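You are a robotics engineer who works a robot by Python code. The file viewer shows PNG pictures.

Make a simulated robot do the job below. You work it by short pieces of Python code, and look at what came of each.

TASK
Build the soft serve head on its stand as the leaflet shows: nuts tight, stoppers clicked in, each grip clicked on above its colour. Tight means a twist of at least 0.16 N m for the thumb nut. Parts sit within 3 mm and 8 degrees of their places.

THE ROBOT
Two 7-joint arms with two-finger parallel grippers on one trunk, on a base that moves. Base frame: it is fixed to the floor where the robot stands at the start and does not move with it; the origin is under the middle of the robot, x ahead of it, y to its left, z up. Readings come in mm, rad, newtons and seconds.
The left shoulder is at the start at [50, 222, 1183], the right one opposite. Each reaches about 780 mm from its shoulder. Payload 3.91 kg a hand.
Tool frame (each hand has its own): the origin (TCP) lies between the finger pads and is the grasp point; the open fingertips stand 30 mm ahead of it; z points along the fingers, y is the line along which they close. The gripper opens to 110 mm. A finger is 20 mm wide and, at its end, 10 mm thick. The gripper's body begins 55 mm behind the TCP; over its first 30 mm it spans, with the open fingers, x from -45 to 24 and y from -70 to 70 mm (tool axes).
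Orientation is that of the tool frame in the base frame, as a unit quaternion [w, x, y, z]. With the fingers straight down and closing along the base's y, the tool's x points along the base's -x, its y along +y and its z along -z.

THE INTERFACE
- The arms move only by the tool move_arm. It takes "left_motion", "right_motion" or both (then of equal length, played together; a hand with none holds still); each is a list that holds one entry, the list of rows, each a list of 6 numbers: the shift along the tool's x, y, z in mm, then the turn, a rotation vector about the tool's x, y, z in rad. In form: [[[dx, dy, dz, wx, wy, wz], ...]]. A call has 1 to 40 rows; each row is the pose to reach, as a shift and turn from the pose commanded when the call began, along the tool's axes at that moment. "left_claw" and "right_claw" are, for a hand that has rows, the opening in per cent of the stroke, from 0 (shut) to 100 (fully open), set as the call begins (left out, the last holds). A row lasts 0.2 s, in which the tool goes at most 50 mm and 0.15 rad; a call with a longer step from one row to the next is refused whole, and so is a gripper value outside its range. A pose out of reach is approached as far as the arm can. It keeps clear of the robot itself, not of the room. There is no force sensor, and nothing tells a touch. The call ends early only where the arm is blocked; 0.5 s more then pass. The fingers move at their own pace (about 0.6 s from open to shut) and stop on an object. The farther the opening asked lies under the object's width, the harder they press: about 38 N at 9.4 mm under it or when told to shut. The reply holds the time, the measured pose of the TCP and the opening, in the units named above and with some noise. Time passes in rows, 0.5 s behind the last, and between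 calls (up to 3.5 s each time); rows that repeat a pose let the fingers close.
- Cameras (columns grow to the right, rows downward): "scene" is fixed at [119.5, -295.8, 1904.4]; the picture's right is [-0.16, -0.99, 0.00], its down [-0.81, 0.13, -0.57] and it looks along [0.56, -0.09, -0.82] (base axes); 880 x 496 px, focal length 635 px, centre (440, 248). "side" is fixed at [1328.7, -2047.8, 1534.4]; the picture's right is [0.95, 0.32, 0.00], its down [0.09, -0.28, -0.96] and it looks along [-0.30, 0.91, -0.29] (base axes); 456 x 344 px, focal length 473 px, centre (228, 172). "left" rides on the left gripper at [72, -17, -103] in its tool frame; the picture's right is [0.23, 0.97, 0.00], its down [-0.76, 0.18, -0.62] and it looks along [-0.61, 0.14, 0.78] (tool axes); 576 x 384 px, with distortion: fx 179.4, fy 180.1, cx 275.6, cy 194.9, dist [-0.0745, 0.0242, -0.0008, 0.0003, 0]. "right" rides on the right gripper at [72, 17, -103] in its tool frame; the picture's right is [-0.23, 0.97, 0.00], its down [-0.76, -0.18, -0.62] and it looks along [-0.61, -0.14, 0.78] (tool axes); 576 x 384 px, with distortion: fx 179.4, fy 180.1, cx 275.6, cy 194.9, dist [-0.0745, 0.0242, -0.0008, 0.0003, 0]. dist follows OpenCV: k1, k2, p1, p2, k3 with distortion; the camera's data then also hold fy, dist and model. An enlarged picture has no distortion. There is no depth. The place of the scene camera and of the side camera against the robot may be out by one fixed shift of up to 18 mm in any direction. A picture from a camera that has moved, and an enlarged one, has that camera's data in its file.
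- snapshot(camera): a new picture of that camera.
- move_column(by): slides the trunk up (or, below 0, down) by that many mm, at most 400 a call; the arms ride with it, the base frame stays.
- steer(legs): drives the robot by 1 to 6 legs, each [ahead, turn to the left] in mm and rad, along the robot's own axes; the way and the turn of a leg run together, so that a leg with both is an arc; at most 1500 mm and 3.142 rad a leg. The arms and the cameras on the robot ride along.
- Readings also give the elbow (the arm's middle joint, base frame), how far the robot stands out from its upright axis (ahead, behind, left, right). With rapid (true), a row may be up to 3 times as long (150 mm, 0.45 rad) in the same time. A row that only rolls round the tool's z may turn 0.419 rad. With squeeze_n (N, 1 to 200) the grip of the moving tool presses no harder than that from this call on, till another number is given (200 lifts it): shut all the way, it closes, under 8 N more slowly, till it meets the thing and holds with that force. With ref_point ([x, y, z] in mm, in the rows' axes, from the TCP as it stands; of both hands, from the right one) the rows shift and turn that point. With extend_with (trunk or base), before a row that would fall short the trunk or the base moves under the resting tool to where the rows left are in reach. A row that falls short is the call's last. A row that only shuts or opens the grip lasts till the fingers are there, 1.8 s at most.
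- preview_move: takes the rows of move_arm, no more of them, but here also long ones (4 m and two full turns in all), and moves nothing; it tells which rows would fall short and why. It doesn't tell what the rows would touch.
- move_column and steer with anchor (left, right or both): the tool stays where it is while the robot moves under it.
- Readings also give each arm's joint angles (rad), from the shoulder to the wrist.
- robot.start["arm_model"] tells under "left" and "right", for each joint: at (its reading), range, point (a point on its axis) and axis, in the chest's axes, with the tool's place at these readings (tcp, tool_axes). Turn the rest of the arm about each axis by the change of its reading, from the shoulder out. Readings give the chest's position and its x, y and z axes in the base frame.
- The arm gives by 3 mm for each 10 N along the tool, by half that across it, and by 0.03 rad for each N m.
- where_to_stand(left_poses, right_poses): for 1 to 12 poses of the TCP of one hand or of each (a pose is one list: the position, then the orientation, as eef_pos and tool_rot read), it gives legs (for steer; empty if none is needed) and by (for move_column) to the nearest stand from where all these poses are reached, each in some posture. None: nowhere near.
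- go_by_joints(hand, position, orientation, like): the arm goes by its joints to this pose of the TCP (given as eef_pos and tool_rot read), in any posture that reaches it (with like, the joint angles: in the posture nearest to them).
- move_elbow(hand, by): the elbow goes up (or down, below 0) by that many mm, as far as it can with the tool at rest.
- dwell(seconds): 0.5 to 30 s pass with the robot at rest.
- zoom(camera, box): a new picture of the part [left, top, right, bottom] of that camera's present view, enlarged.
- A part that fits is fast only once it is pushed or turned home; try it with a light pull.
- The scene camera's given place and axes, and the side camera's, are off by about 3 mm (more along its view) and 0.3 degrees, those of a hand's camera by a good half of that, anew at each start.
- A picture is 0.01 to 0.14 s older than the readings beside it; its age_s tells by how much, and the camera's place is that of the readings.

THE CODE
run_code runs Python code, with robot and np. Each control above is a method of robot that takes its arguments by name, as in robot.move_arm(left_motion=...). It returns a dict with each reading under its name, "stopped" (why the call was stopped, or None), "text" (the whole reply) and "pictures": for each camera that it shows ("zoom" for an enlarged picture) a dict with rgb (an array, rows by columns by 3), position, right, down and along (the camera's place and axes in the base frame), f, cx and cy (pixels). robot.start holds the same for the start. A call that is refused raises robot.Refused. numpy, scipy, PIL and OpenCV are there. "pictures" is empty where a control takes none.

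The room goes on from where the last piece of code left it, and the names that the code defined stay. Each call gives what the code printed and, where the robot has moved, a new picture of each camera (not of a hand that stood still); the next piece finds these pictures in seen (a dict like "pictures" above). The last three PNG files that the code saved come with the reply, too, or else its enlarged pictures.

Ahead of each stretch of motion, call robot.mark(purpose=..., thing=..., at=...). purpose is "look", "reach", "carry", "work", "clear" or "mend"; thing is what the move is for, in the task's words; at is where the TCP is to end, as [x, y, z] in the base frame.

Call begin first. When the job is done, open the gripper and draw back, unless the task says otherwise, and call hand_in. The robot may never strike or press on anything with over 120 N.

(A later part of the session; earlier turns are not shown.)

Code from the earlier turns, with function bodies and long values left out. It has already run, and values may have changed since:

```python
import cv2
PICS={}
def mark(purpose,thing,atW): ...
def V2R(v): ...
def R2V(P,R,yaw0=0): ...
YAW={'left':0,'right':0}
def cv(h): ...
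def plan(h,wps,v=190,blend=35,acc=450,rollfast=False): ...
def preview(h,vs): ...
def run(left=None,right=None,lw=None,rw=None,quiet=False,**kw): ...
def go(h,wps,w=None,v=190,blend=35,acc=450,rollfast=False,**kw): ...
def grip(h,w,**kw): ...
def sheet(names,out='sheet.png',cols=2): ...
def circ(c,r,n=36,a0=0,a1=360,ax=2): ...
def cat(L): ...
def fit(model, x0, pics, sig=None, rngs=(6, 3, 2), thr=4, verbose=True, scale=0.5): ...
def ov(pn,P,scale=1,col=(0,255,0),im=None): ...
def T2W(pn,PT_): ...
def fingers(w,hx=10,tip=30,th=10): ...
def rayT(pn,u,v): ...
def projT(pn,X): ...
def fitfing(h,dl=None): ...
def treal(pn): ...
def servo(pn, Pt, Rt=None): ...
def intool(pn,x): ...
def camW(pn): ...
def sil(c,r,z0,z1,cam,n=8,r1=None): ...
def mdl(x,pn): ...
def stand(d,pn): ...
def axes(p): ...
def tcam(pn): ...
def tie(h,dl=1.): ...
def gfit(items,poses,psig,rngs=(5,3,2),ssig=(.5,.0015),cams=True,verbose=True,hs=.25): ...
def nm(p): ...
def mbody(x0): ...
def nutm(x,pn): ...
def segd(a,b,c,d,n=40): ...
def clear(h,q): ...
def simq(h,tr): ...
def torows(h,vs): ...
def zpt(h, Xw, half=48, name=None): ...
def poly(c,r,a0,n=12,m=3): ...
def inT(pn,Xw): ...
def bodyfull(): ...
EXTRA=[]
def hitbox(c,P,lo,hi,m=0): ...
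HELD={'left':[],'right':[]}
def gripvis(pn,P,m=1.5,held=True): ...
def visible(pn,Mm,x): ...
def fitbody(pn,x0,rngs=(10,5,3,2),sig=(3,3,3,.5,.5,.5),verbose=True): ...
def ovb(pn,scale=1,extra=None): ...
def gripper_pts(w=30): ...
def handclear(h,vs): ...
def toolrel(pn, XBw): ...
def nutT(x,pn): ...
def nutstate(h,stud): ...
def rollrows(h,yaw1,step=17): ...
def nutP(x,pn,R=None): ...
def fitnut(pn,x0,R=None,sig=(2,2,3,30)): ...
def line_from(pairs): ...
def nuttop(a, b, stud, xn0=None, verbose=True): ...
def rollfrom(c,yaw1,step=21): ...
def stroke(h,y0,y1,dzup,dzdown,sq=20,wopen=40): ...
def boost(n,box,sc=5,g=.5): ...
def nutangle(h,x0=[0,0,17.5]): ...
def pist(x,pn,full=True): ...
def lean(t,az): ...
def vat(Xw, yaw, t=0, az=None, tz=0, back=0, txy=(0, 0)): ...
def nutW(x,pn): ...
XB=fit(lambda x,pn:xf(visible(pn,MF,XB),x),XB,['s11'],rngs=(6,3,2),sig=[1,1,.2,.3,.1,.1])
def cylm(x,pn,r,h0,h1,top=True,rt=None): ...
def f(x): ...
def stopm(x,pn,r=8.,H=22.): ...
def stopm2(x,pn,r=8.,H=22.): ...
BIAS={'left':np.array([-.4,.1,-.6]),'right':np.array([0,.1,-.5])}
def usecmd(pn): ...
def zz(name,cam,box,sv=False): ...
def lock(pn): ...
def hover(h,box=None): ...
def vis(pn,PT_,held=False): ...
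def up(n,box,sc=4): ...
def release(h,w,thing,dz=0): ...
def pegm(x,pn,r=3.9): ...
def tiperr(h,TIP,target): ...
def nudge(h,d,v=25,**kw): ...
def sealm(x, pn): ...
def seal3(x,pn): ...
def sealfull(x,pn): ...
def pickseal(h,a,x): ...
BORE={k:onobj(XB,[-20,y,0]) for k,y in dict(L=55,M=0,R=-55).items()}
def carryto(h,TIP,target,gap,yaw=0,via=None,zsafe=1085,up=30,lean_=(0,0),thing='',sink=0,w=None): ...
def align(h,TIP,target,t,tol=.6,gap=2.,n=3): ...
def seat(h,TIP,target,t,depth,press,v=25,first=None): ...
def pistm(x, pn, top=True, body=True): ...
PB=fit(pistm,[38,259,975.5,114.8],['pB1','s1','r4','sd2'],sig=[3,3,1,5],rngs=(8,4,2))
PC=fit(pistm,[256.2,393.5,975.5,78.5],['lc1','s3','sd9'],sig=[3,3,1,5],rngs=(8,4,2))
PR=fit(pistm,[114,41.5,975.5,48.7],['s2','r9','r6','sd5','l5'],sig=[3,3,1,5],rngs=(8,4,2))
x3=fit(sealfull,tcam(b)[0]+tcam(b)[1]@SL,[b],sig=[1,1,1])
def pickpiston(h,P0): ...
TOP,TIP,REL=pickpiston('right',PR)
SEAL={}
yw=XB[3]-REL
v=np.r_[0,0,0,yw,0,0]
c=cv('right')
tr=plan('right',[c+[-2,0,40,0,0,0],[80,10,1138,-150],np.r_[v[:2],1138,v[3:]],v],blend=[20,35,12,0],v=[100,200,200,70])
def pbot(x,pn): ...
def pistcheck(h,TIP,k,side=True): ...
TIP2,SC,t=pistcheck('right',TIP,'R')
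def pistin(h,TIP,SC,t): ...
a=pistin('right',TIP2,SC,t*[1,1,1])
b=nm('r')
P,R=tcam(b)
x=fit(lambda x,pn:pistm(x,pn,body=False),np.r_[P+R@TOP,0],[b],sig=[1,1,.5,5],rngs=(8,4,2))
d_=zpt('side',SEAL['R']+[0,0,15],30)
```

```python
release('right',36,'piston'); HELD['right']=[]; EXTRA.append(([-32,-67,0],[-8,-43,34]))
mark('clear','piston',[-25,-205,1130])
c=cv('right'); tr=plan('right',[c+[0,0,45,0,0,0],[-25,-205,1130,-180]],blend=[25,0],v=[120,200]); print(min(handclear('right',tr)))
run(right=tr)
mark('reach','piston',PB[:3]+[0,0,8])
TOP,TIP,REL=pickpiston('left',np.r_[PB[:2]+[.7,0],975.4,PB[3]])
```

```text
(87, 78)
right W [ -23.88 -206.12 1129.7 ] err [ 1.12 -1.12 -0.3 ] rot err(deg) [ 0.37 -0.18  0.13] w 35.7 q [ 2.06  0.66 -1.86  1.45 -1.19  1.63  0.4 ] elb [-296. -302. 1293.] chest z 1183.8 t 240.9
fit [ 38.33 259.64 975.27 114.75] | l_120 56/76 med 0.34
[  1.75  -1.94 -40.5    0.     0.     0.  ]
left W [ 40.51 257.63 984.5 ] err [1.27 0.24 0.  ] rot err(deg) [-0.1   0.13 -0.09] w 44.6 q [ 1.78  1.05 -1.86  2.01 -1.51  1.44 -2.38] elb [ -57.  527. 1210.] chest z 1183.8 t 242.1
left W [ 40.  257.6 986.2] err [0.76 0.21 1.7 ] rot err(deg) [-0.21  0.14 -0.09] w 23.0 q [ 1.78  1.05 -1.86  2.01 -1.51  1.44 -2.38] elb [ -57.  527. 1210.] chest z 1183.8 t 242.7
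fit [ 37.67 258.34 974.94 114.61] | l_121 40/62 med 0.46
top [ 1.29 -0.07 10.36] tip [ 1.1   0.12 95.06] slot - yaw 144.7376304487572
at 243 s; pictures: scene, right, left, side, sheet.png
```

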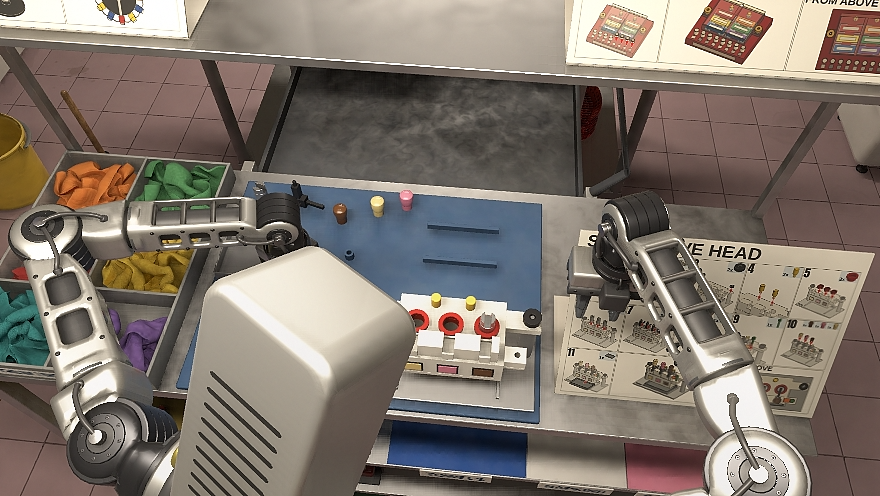

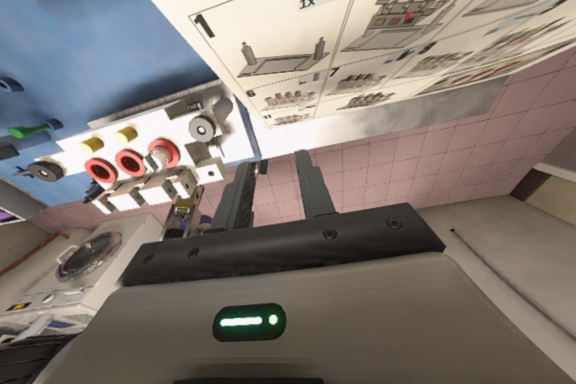

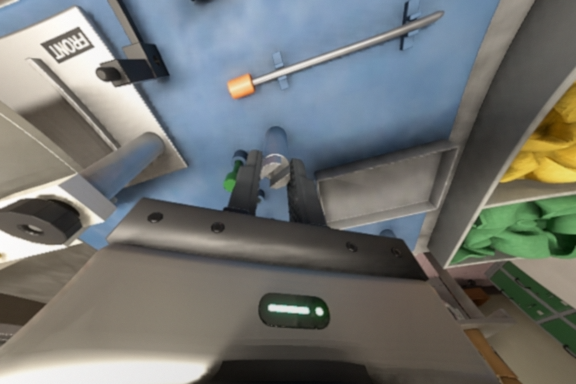

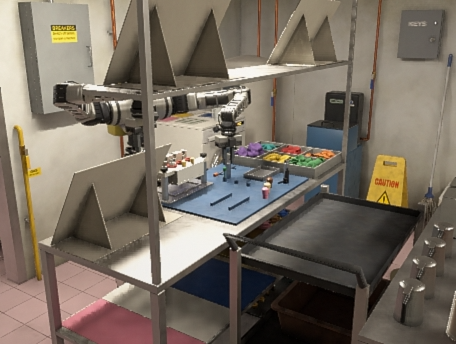

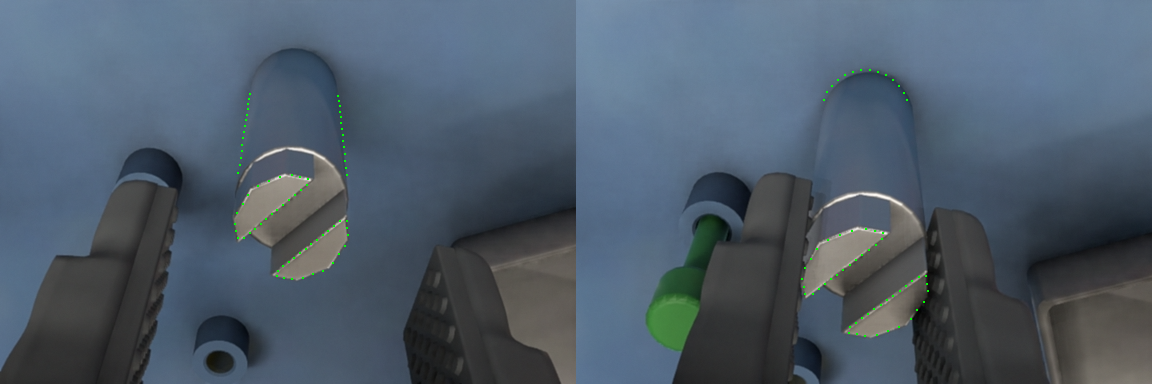

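```python
def carrypiston(k,via):
    global a
    yw=(XB[3]-REL+90)%180-90; v=np.r_[0,0,0,yw,0,0]; R=V2R(v); v[:3]=SEAL[k]+[0,0,5]-R@TIP-BIAS['left']
    mark('carry','piston',v[:3]-[0,0,64]); c=cv('left')
    tr=plan('left',via+[np.r_[v[:2],1140,v[3:]],v],blend=[25]+[50]*(len(via)-1)+[12,0],v=[120]+[210]*len(via)+[70])
    preview('left',tr); run(left=tr); HELD['left']=[([-13,-13,8],[14,13,95])]
    t,a=tiperr('left',TIP,SEAL[k]); return pistcheck('left',TIP,k)
SEAL['L']=BORE['L']+[0,0,8]; BIAS['left']=np.array([-1.2,.5,.8])
c=cv('left'); TIP2,SC,t=carrypiston('M',[c+[0,0,60,0,0,0],[25,215,1142,-10]])
```

```text
preview left every row is in reach
left W [ -16.47    1.4  1116.4 ] err [ 0.24 -0.31 -0.06] rot err(deg) [-0.1   0.21 -0.21] w 23.0 q [ 2.05  0.18 -1.79  1.47 -1.09  1.51 -0.96] elb [ -35.  290. 1317.] chest z 1184.3 t 246.1
fit [   2.47    1.43 1009.47    0.1     0.08    0.07] | l_122 196/252 med 0.22
tool [ -18.06    1.82 1116.8 ] minus cmd [-1.34  0.12  0.34] [-0.05  0.02 -0.04]
tip - target [-0.18 -0.47  4.54]
fit [ -19.5     1.94 1022.84] | l_123 16/16 med 0.38; s_124 20/36 med 0.66
fit [ -19.42    1.58 1017.2 ] | l_123 22/40 med 0.46
tip in tool [ 1.03  0.97 93.96] tip - seal [-0.09  0.35  5.64] seal - bore [-0.53 -0.08  8.  ]
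at 246 s; pictures: scene, left, side, sheet.png
```

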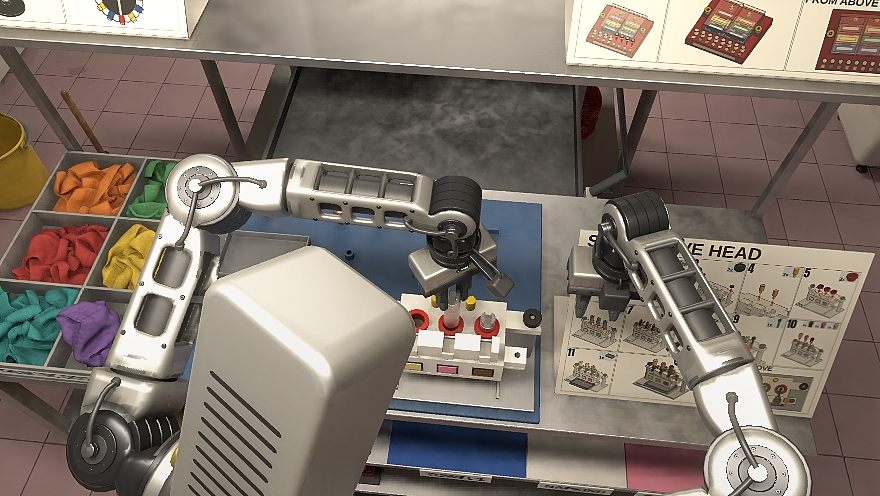

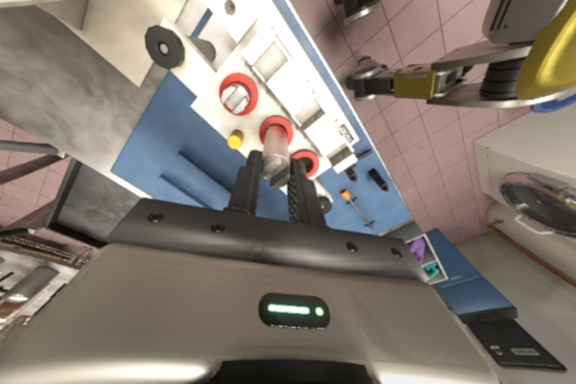

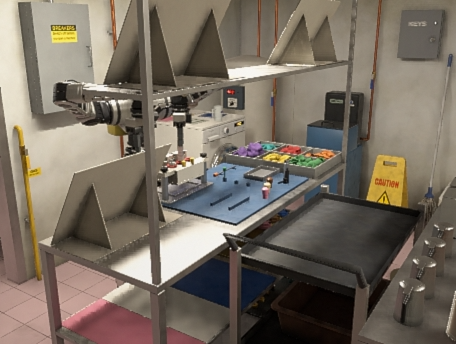

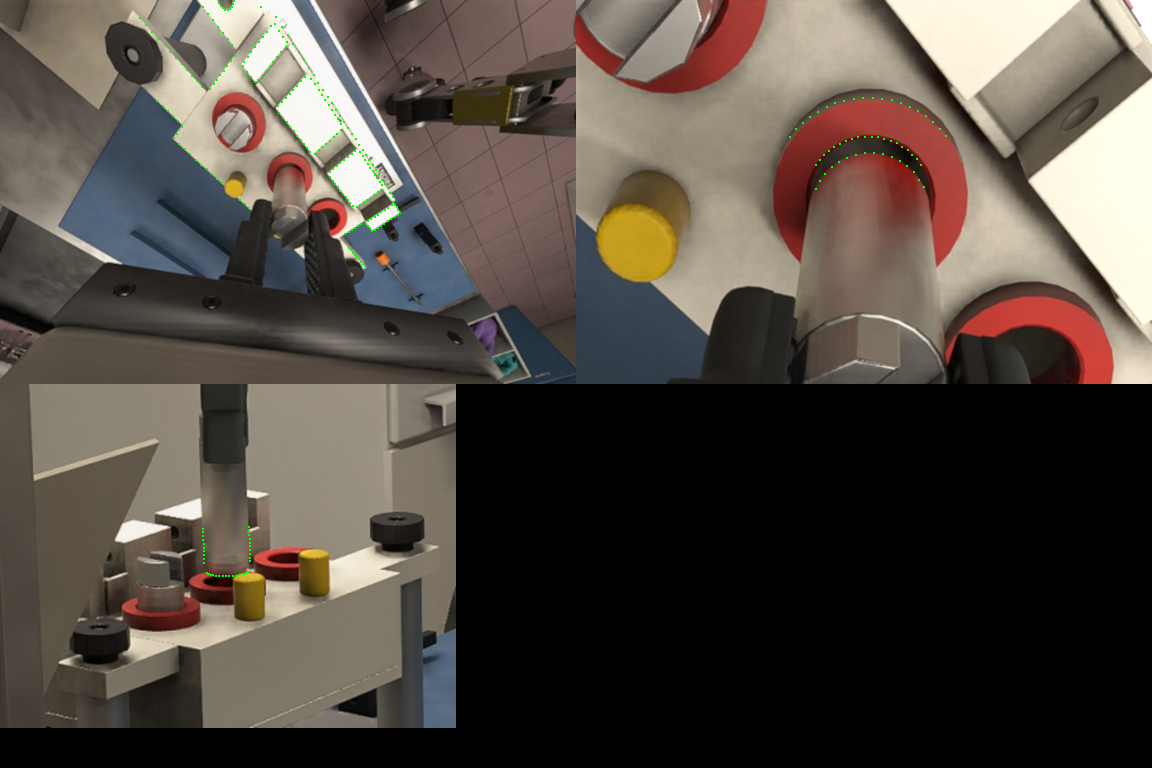

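```python
def pistdone(h,k):
    b=nm(h[0]); zz(b,h,[205,110,345,203]); P,R=tcam(b)
    x=fit(lambda x,pn:pistm(x,pn,body=False),np.r_[P+R@TOP,0],[b],sig=[1,1,.5,5],rngs=(8,4,2)); print('top - bore',x[:3]-BORE[k],'slot',x[3]-XB[3]); return ov(b,pistm(x,b,body=False)[0]),x
a=pistin('left',TIP2,SC,t); assert a
im,x=pistdone('left','M')
assert abs(x[2]-BORE['M'][2]-33.7)<1.5 and abs(x[3])<4
release('left',34,'piston'); HELD['left']=[]; EXTRA.append(([-32,-12,0],[-8,12,34]))
mark('reach','piston',PC[:3]+[0,0,8])
c=cv('left')
tr=plan('left',[c+[0,0,45,0,0,0],[PC[0]-25,PC[1]-25,1070,55],[PC[0],PC[1],1020,60]],blend=[15,35,0],v=[120,230,120])
preview('left',tr+[np.r_[PC[:2],983,60,0,0]]); run(left=tr,lw=40)
TOP,TIP,REL=pickpiston('left',np.r_[PC[:2],975.4,PC[3]])
```

```text
left W [ -16.76    1.32 1105.1 ] err [-0.11 -0.14  1.28] rot err(deg) [ 0.06  0.15 -0.21] w 23.0 q [ 2.03  0.18 -1.8   1.48 -1.1   1.49 -0.95] elb [ -31.  289. 1311.] chest z 1184.3 t 247.0
fit [   2.34    1.97 1009.03    0.11    0.03    0.04] | l_125 195/252 med 0.21
tool [ -18.25    1.37 1104.91] minus cmd [-1.59 -0.09  1.09] [-0.02  0.09 -0.05]
tip - target [-0.39 -0.04 -6.25]
left W [ -17.14    0.81 1053.3 ] err [-0.69 -0.67  3.73] rot err(deg) [ 0.   0.  -0.1] w 23.0 q [ 1.96  0.18 -1.87  1.54 -1.17  1.37 -0.92] elb [ -21.  285. 1292.] chest z 1184.2 t 248.6
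fit [   2.25    1.15 1008.52    0.2     0.15   -0.1 ] | l_126 172/242 med 0.22
tool [ -18.24    1.02 1053.16] minus cmd [-1.78 -0.46  3.59] [-0.17 -0.03 -0.08]
tip - target [ -0.18  -0.64 -58.01]
fit [ -19.79   -0.4  1044.37    0.57] | l_127 42/48 med 0.46
top - bore [-0.91 -2.07 35.17] slot 0.38445444389316663
preview left every row is in reach
left W [ 256.08  392.84 1020.5 ] err [-0.74 -0.28  0.5 ] rot err(deg) [-0.18 -0.14 -0.13] w 40.2 q [ 1.8   0.81 -2.01  0.82 -1.26  1.49 -1.78] elb [ -26.  465. 1230.] chest z 1184.9 t 253.2
fit [256.84 394.29 974.67  77.84] | l_128 62/76 med 0.45
[  1.23   0.72 -36.73   0.     0.     0.  ]
left W [258.   395.73 983.4 ] err [-0.05  1.89  0.13] rot err(deg) [-0.34 -0.12 -0.24] w 40.2 q [ 1.72  0.8  -2.    0.8  -1.26  1.42 -1.8 ] elb [ -22.  463. 1210.] chest z 1184.9 t 254.3
left W [257.98 395.83 983.5 ] err [-0.07  1.99  0.23] rot err(deg) [-0.25 -0.05 -0.24] w 22.8 q [ 1.72  0.8  -2.    0.8  -1.26  1.42 -1.8 ] elb [ -22.  463. 1210.] chest z 1184.9 t 254.9
fit [258.5  393.58 974.89  76.54] | l_129 34/62 med 0.52
top [ 0.28 -0.24  8.81] tip [ 0.03  0.24 93.51] slot - yaw 16.844354260666535
at 255 s; pictures: scene, left, side, sheet.png
```

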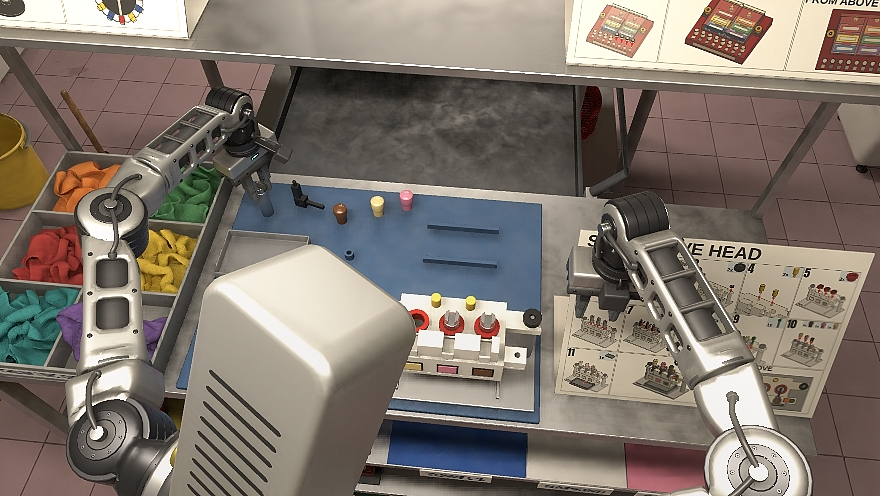

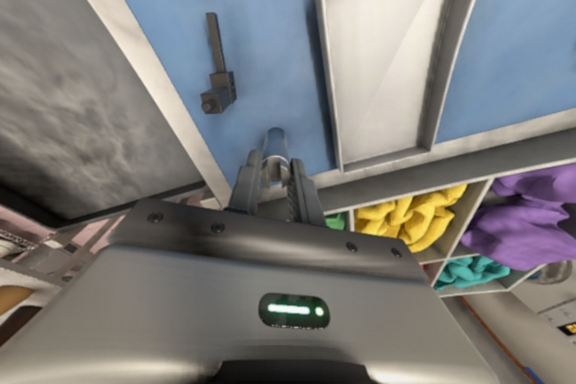

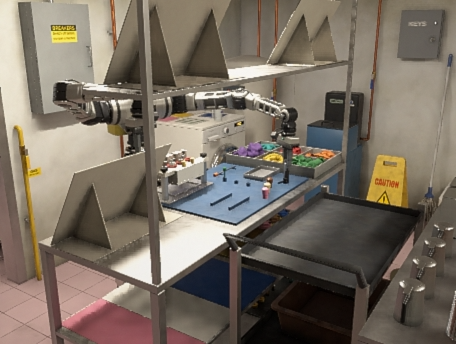

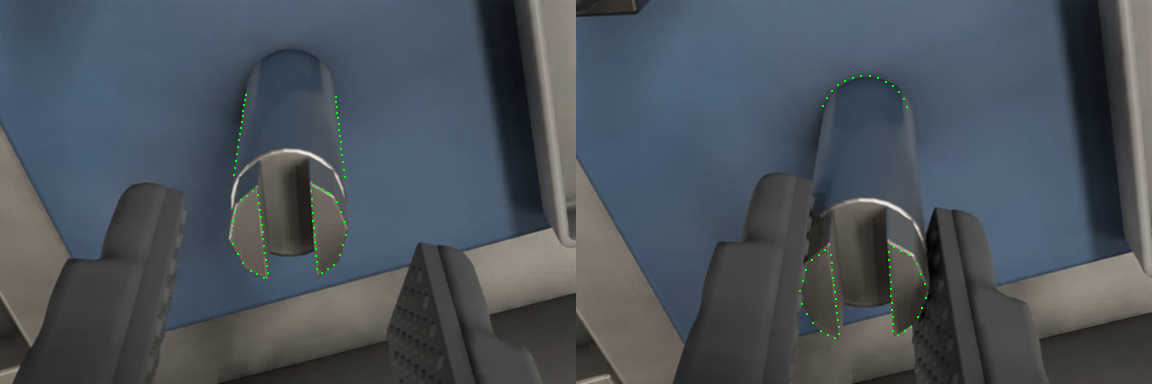

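```python
import inspect
print(cv('left'),cv('right'))
print(TOP,TIP,REL)
```

```text
[258.05 393.84 983.27  60.    -0.     0.  ] [ -25. -205. 1130. -180.   -0.    0.]
[ 0.28 -0.24  8.81] [ 0.03  0.24 93.51] 16.844354260666535
at 255 s; pictures: none, as the robot has not moved
```

```python
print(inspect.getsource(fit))
c=cv('left')
TIP2,SC,t=carrypiston('L',[c+[0,0,60,0,0,0],np.array([200,350,1085,45,0,0.]),np.array([60,230,1140,0,0,0.])])
```

```text
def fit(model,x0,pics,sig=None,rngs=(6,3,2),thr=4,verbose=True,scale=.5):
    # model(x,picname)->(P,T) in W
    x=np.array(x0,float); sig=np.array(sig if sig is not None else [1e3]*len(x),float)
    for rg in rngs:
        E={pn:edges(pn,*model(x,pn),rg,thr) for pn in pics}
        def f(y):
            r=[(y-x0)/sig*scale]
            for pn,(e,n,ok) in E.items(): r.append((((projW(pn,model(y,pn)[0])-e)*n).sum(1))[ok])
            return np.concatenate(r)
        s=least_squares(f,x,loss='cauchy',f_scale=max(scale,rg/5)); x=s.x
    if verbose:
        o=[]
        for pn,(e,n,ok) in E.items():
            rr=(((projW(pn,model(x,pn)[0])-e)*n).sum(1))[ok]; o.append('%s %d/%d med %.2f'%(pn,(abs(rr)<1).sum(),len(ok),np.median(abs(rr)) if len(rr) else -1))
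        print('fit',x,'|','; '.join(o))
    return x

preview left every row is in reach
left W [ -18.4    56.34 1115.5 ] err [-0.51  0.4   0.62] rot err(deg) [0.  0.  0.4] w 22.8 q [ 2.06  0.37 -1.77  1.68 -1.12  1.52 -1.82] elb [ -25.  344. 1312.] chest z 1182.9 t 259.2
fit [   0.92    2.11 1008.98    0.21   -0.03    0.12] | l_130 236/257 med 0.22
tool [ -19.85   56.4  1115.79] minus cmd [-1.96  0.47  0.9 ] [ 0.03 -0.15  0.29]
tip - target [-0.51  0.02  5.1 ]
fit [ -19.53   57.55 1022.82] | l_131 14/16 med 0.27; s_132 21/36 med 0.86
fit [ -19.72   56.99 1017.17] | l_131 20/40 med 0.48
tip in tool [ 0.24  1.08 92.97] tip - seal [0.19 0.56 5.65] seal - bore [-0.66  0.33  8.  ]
at 259 s; pictures: scene, left, side, sheet.png
```

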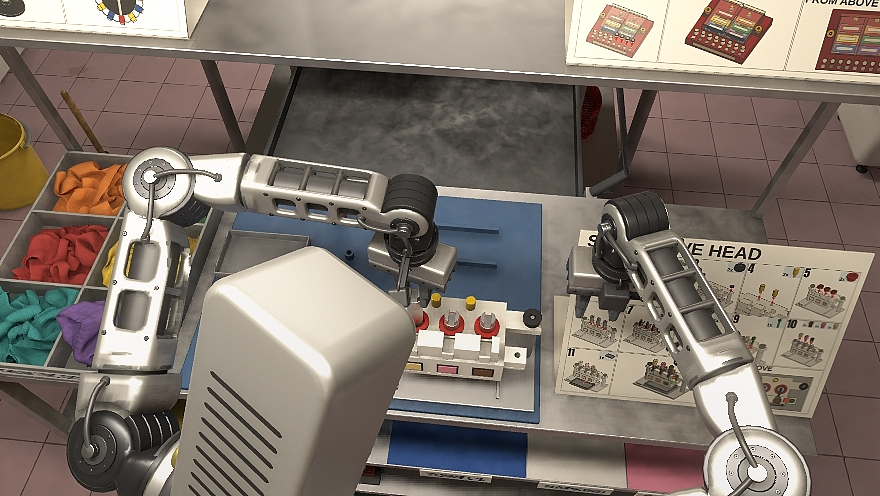

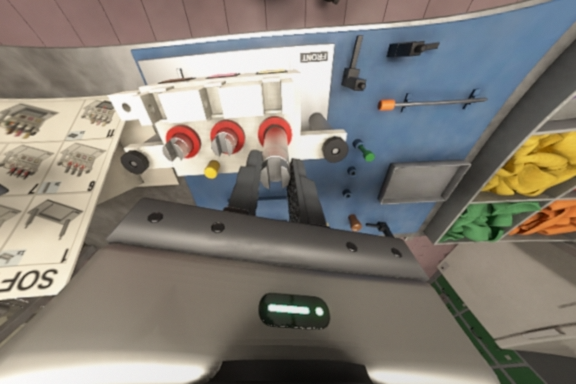

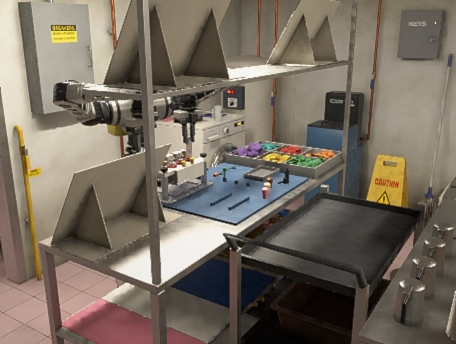

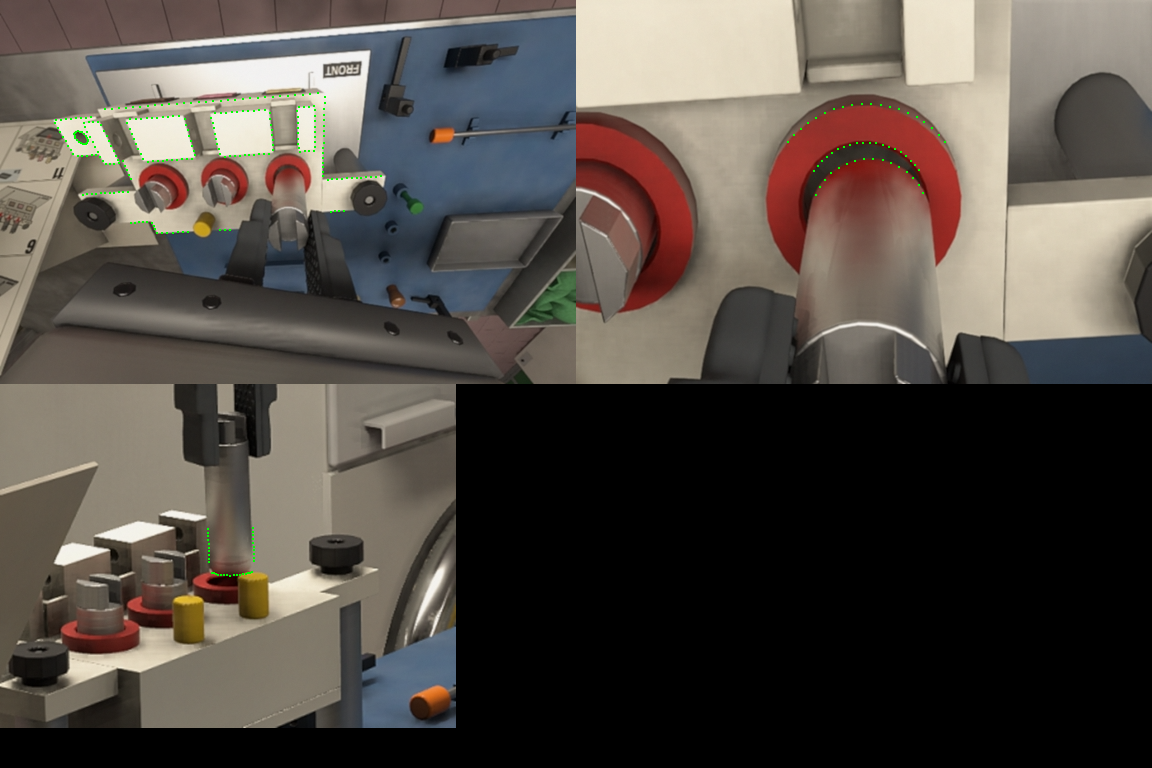

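```python
a=pistin('left',TIP2,SC,t)
im,x=pistdone('left','L')
d_=zpt('side',SEAL['M']+[0,0,15],30)
sheet([ovb(a),im,d_])
```

```text
left W [ -17.41   56.08 1101.9 ] err [ 0.62  0.54 -0.33] rot err(deg) [ 0.    0.11 -0.19] w 22.8 q [ 2.05  0.36 -1.8   1.7  -1.13  1.48 -1.83] elb [ -27.  343. 1308.] chest z 1182.8 t 260.1
fit [   1.6     1.06 1007.99    0.22   -0.01    0.22] | l_133 234/256 med 0.22
tool [ -19.72   55.97 1102.35] minus cmd [-1.69  0.44  0.12] [ 0.   -0.2  -0.23]
tip - target [ 0.4   0.08 -7.78]
left W [ -17.97   56.66 1051.6 ] err [0.26 1.16 2.09] rot err(deg) [ 0.    0.   -0.19] w 22.8 q [ 1.96  0.36 -1.85  1.74 -1.23  1.39 -1.79] elb [ -17.  341. 1287.] chest z 1183.0 t 261.7
fit [   1.12    0.76 1009.71    0.12    0.01    0.14] | l_134 186/221 med 0.20
tool [ -19.86   55.77 1052.04] minus cmd [-1.63  0.27  2.53] [-0.02 -0.27 -0.17]
tip - target [  0.39  -0.17 -58.1 ]
fit [ -20.21   55.71 1043.42   -0.42] | l_135 31/48 med 0.61
top - bore [-1.15 -0.96 34.25] slot -0.6063247300432324
at 262 s; pictures: scene, left, side, sheet.png
```

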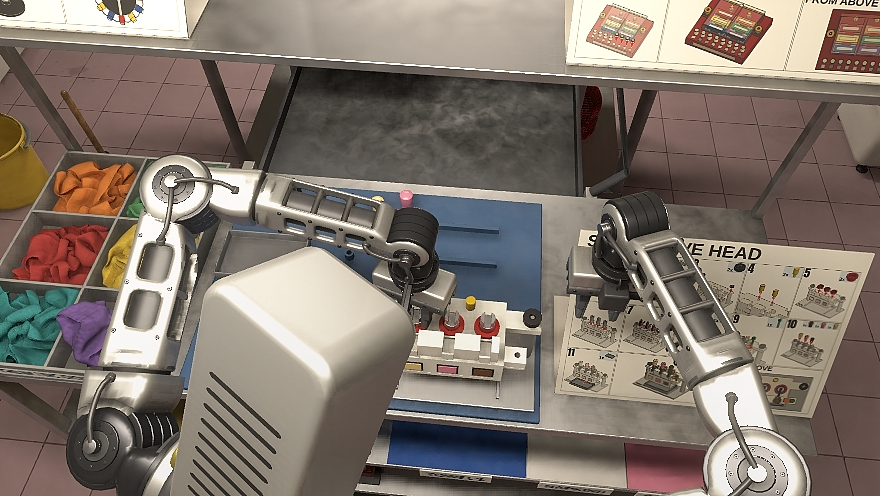

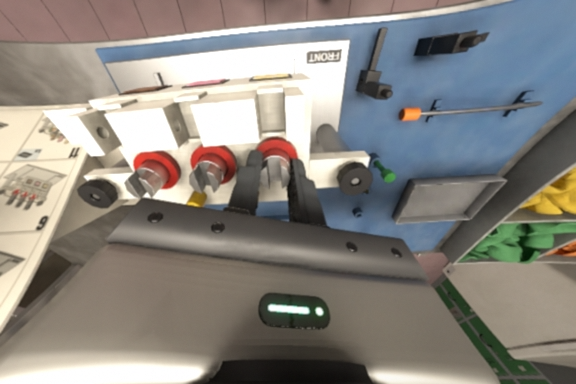

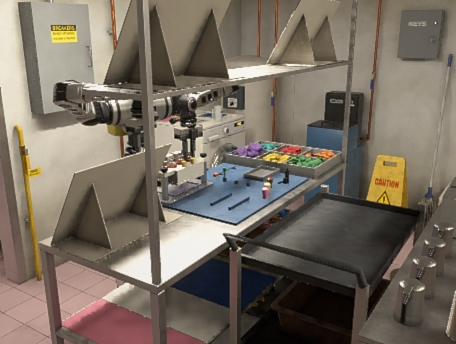

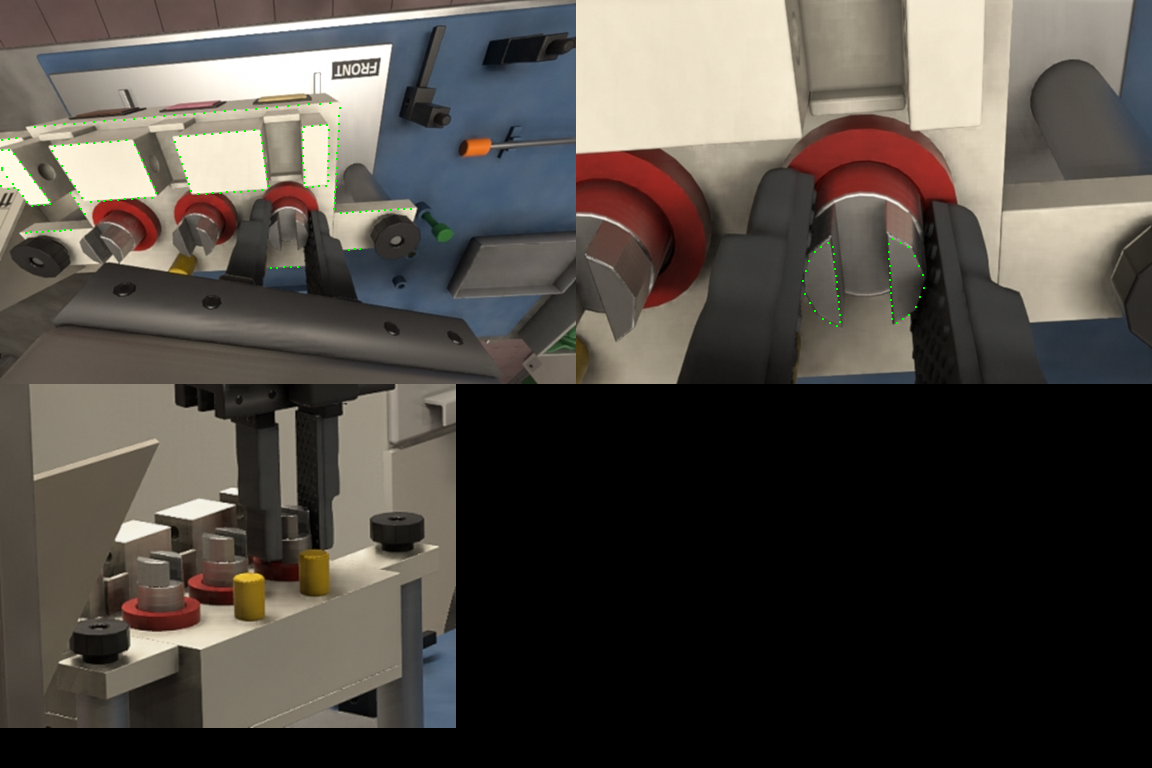

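```python
lb=zpt('left',[-75,173,915],32); la=zpt('left',[-92,250,920],40)
zz('lh1','left',[60,80,200,173]); zz('lh2','left',[170,70,310,163])
sheet([lb,la,'lh1','lh2'],'a.png')
for n in ['lf_a','lf_b','lf_c','lf1','lf2','sf','sg','sh','rf1','rf2']: print(n,PICS[n]['cam'],PICS[n]['rgb'].shape)
sheet(['lf_a','lf_b','lf_c','lf1'],'b.png')
sheet(['lf2','sf','sg','sh'],'c.png')
```

```text
lf_a right (384, 576, 3)
lf_b scene (496, 880, 3)
lf_c side (344, 456, 3)
lf1 left (384, 576, 3)
lf2 left (384, 576, 3)
sf side (344, 456, 3)
sg scene (496, 880, 3)
sh scene (496, 880, 3)
rf1 right (384, 576, 3)
rf2 right (384, 576, 3)
at 262 s; pictures: a.png, b.png, c.png
```

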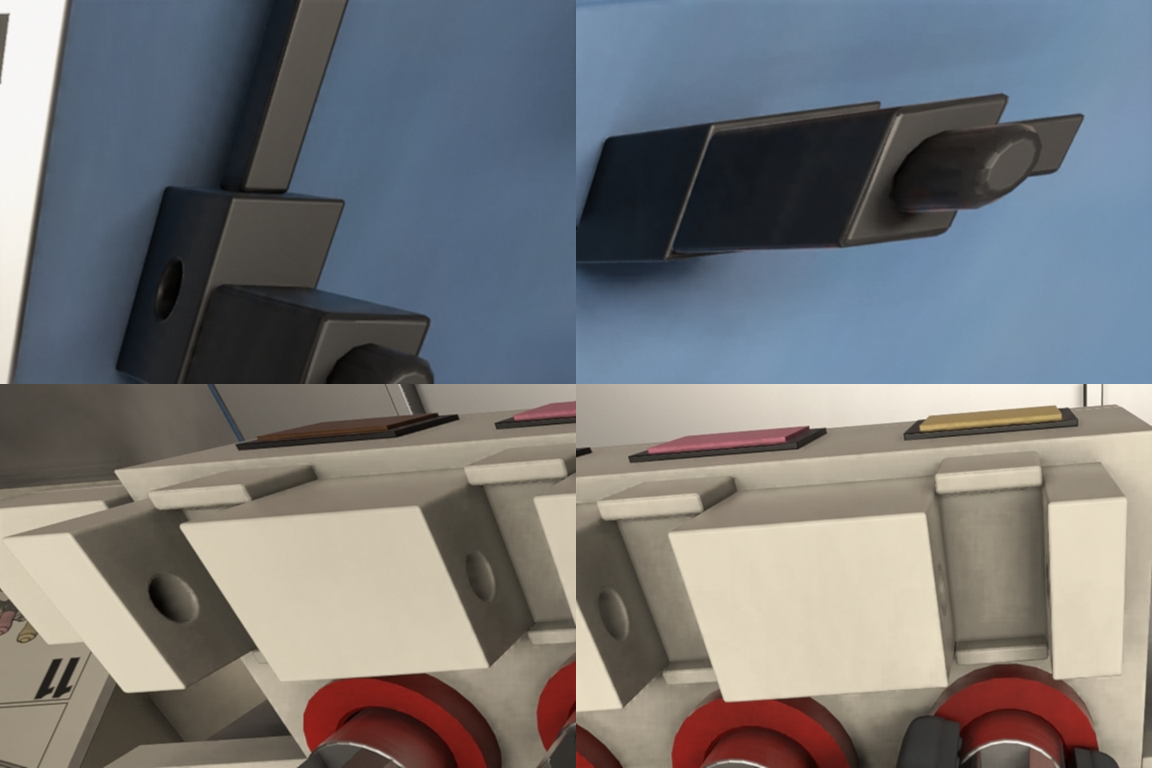

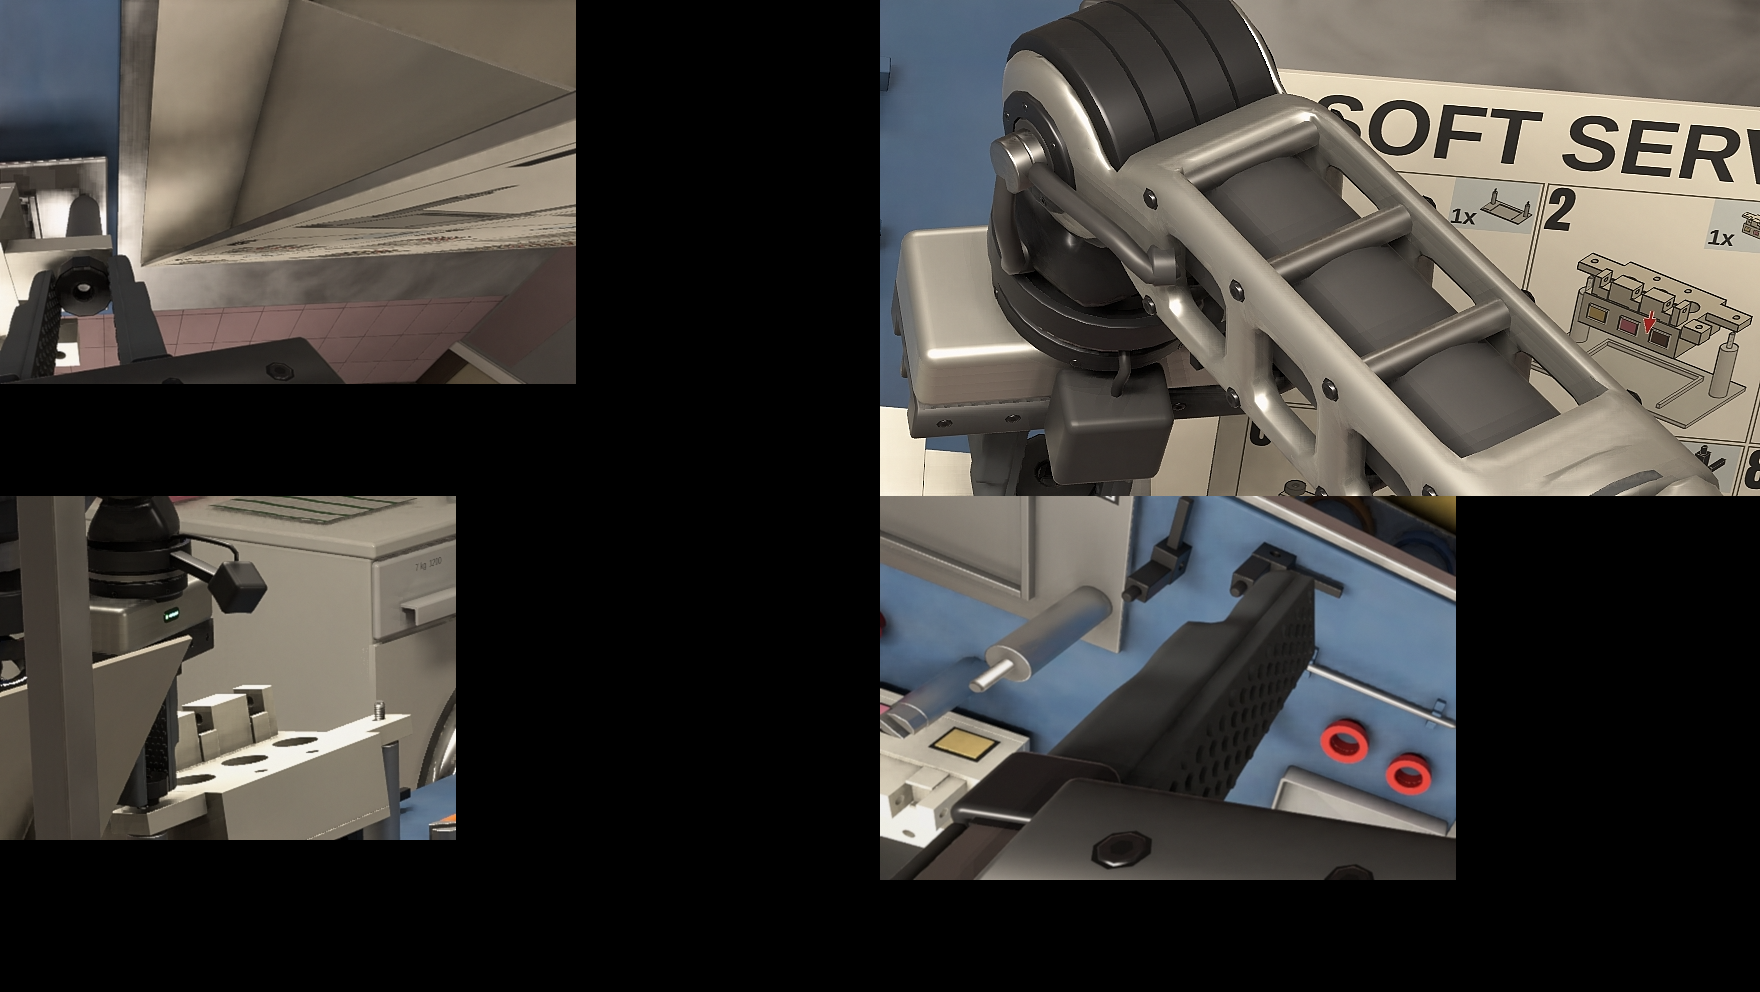

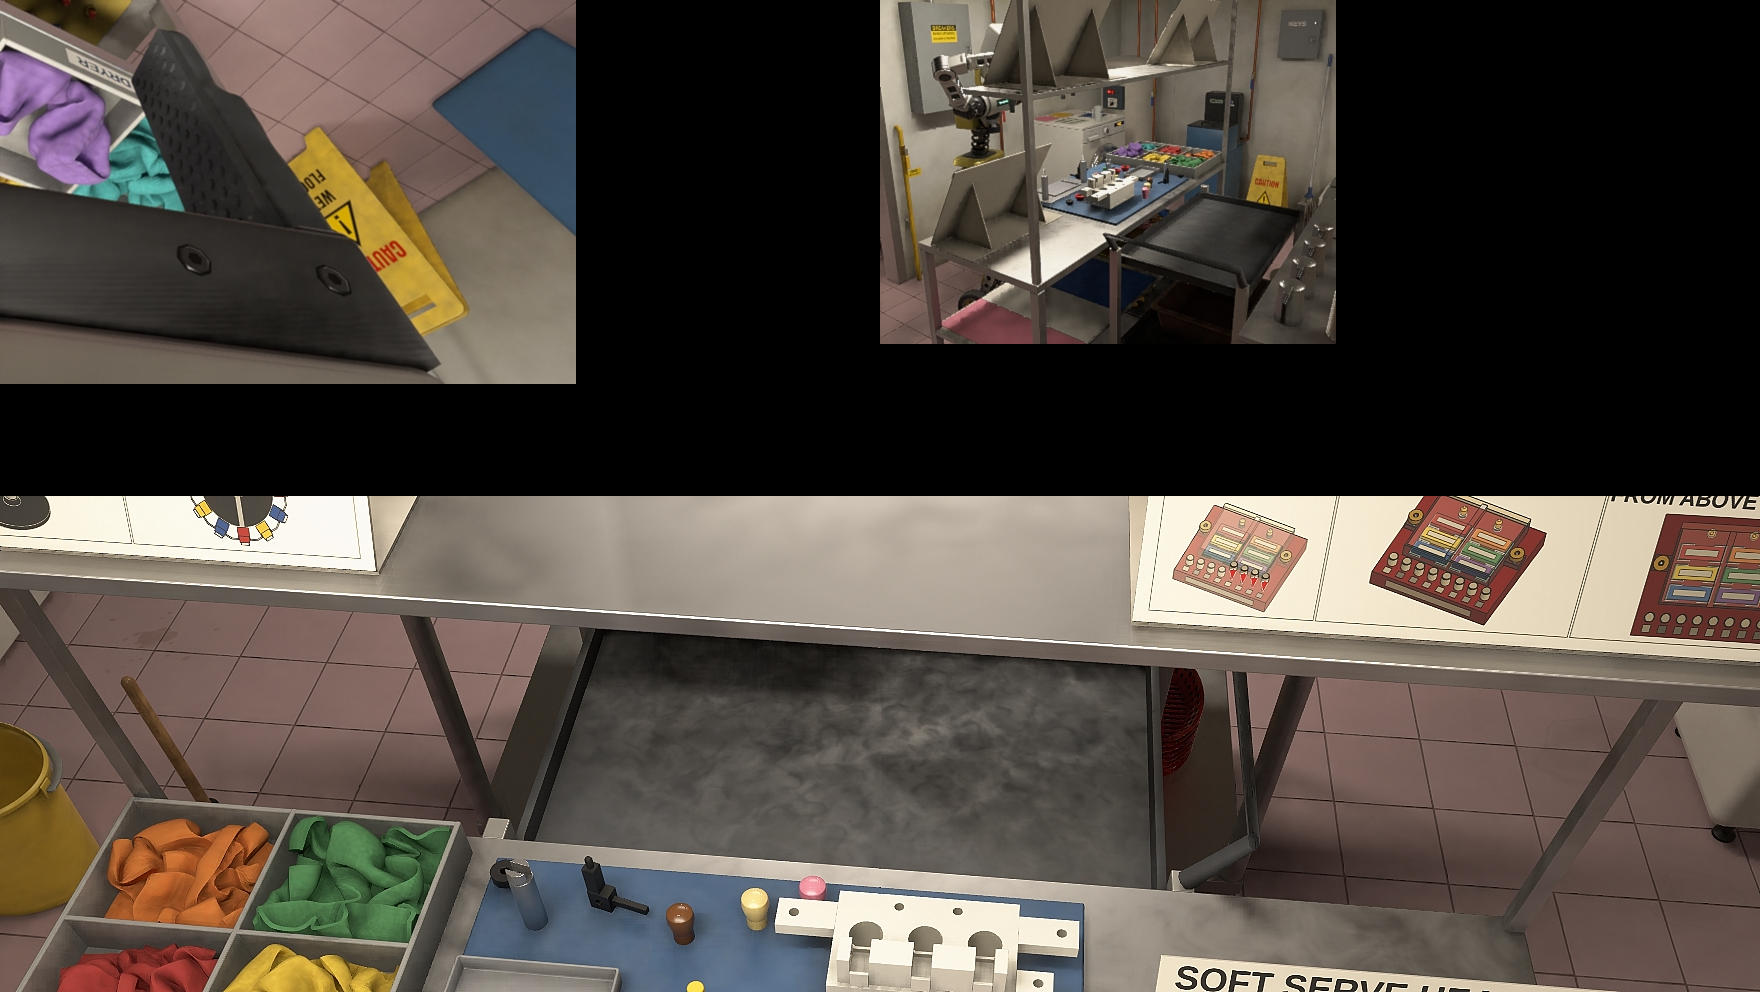

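```python
zz('lvB','left',[320,20,440,100]); zz('lvA','left',[400,10,505,80])
sheet(['lvB','lvA','lc2','lf1'],'a.png')
def thumbs(names,out,cols=4,w=400):
    ims=[]
    for n in names:
        im=PICS[n]['rgb']; im=cv2.resize(im,(w,int(w*im.shape[0]/im.shape[1])),interpolation=cv2.INTER_AREA).copy(); cv2.putText(im,n,(5,20),0,.7,(255,0,0),2); ims.append(im)
    sheet(ims,out,cols)
thumbs(['s0','s1','s2','s3','s4','s5','s6','s7','s8','s9','s10','s11','s12','sb','sb2','sb3','r0','r1','r2','r3','r4','r5','r6','r7'],'b.png')
```

```text
at 262 s; pictures: a.png, b.png
```

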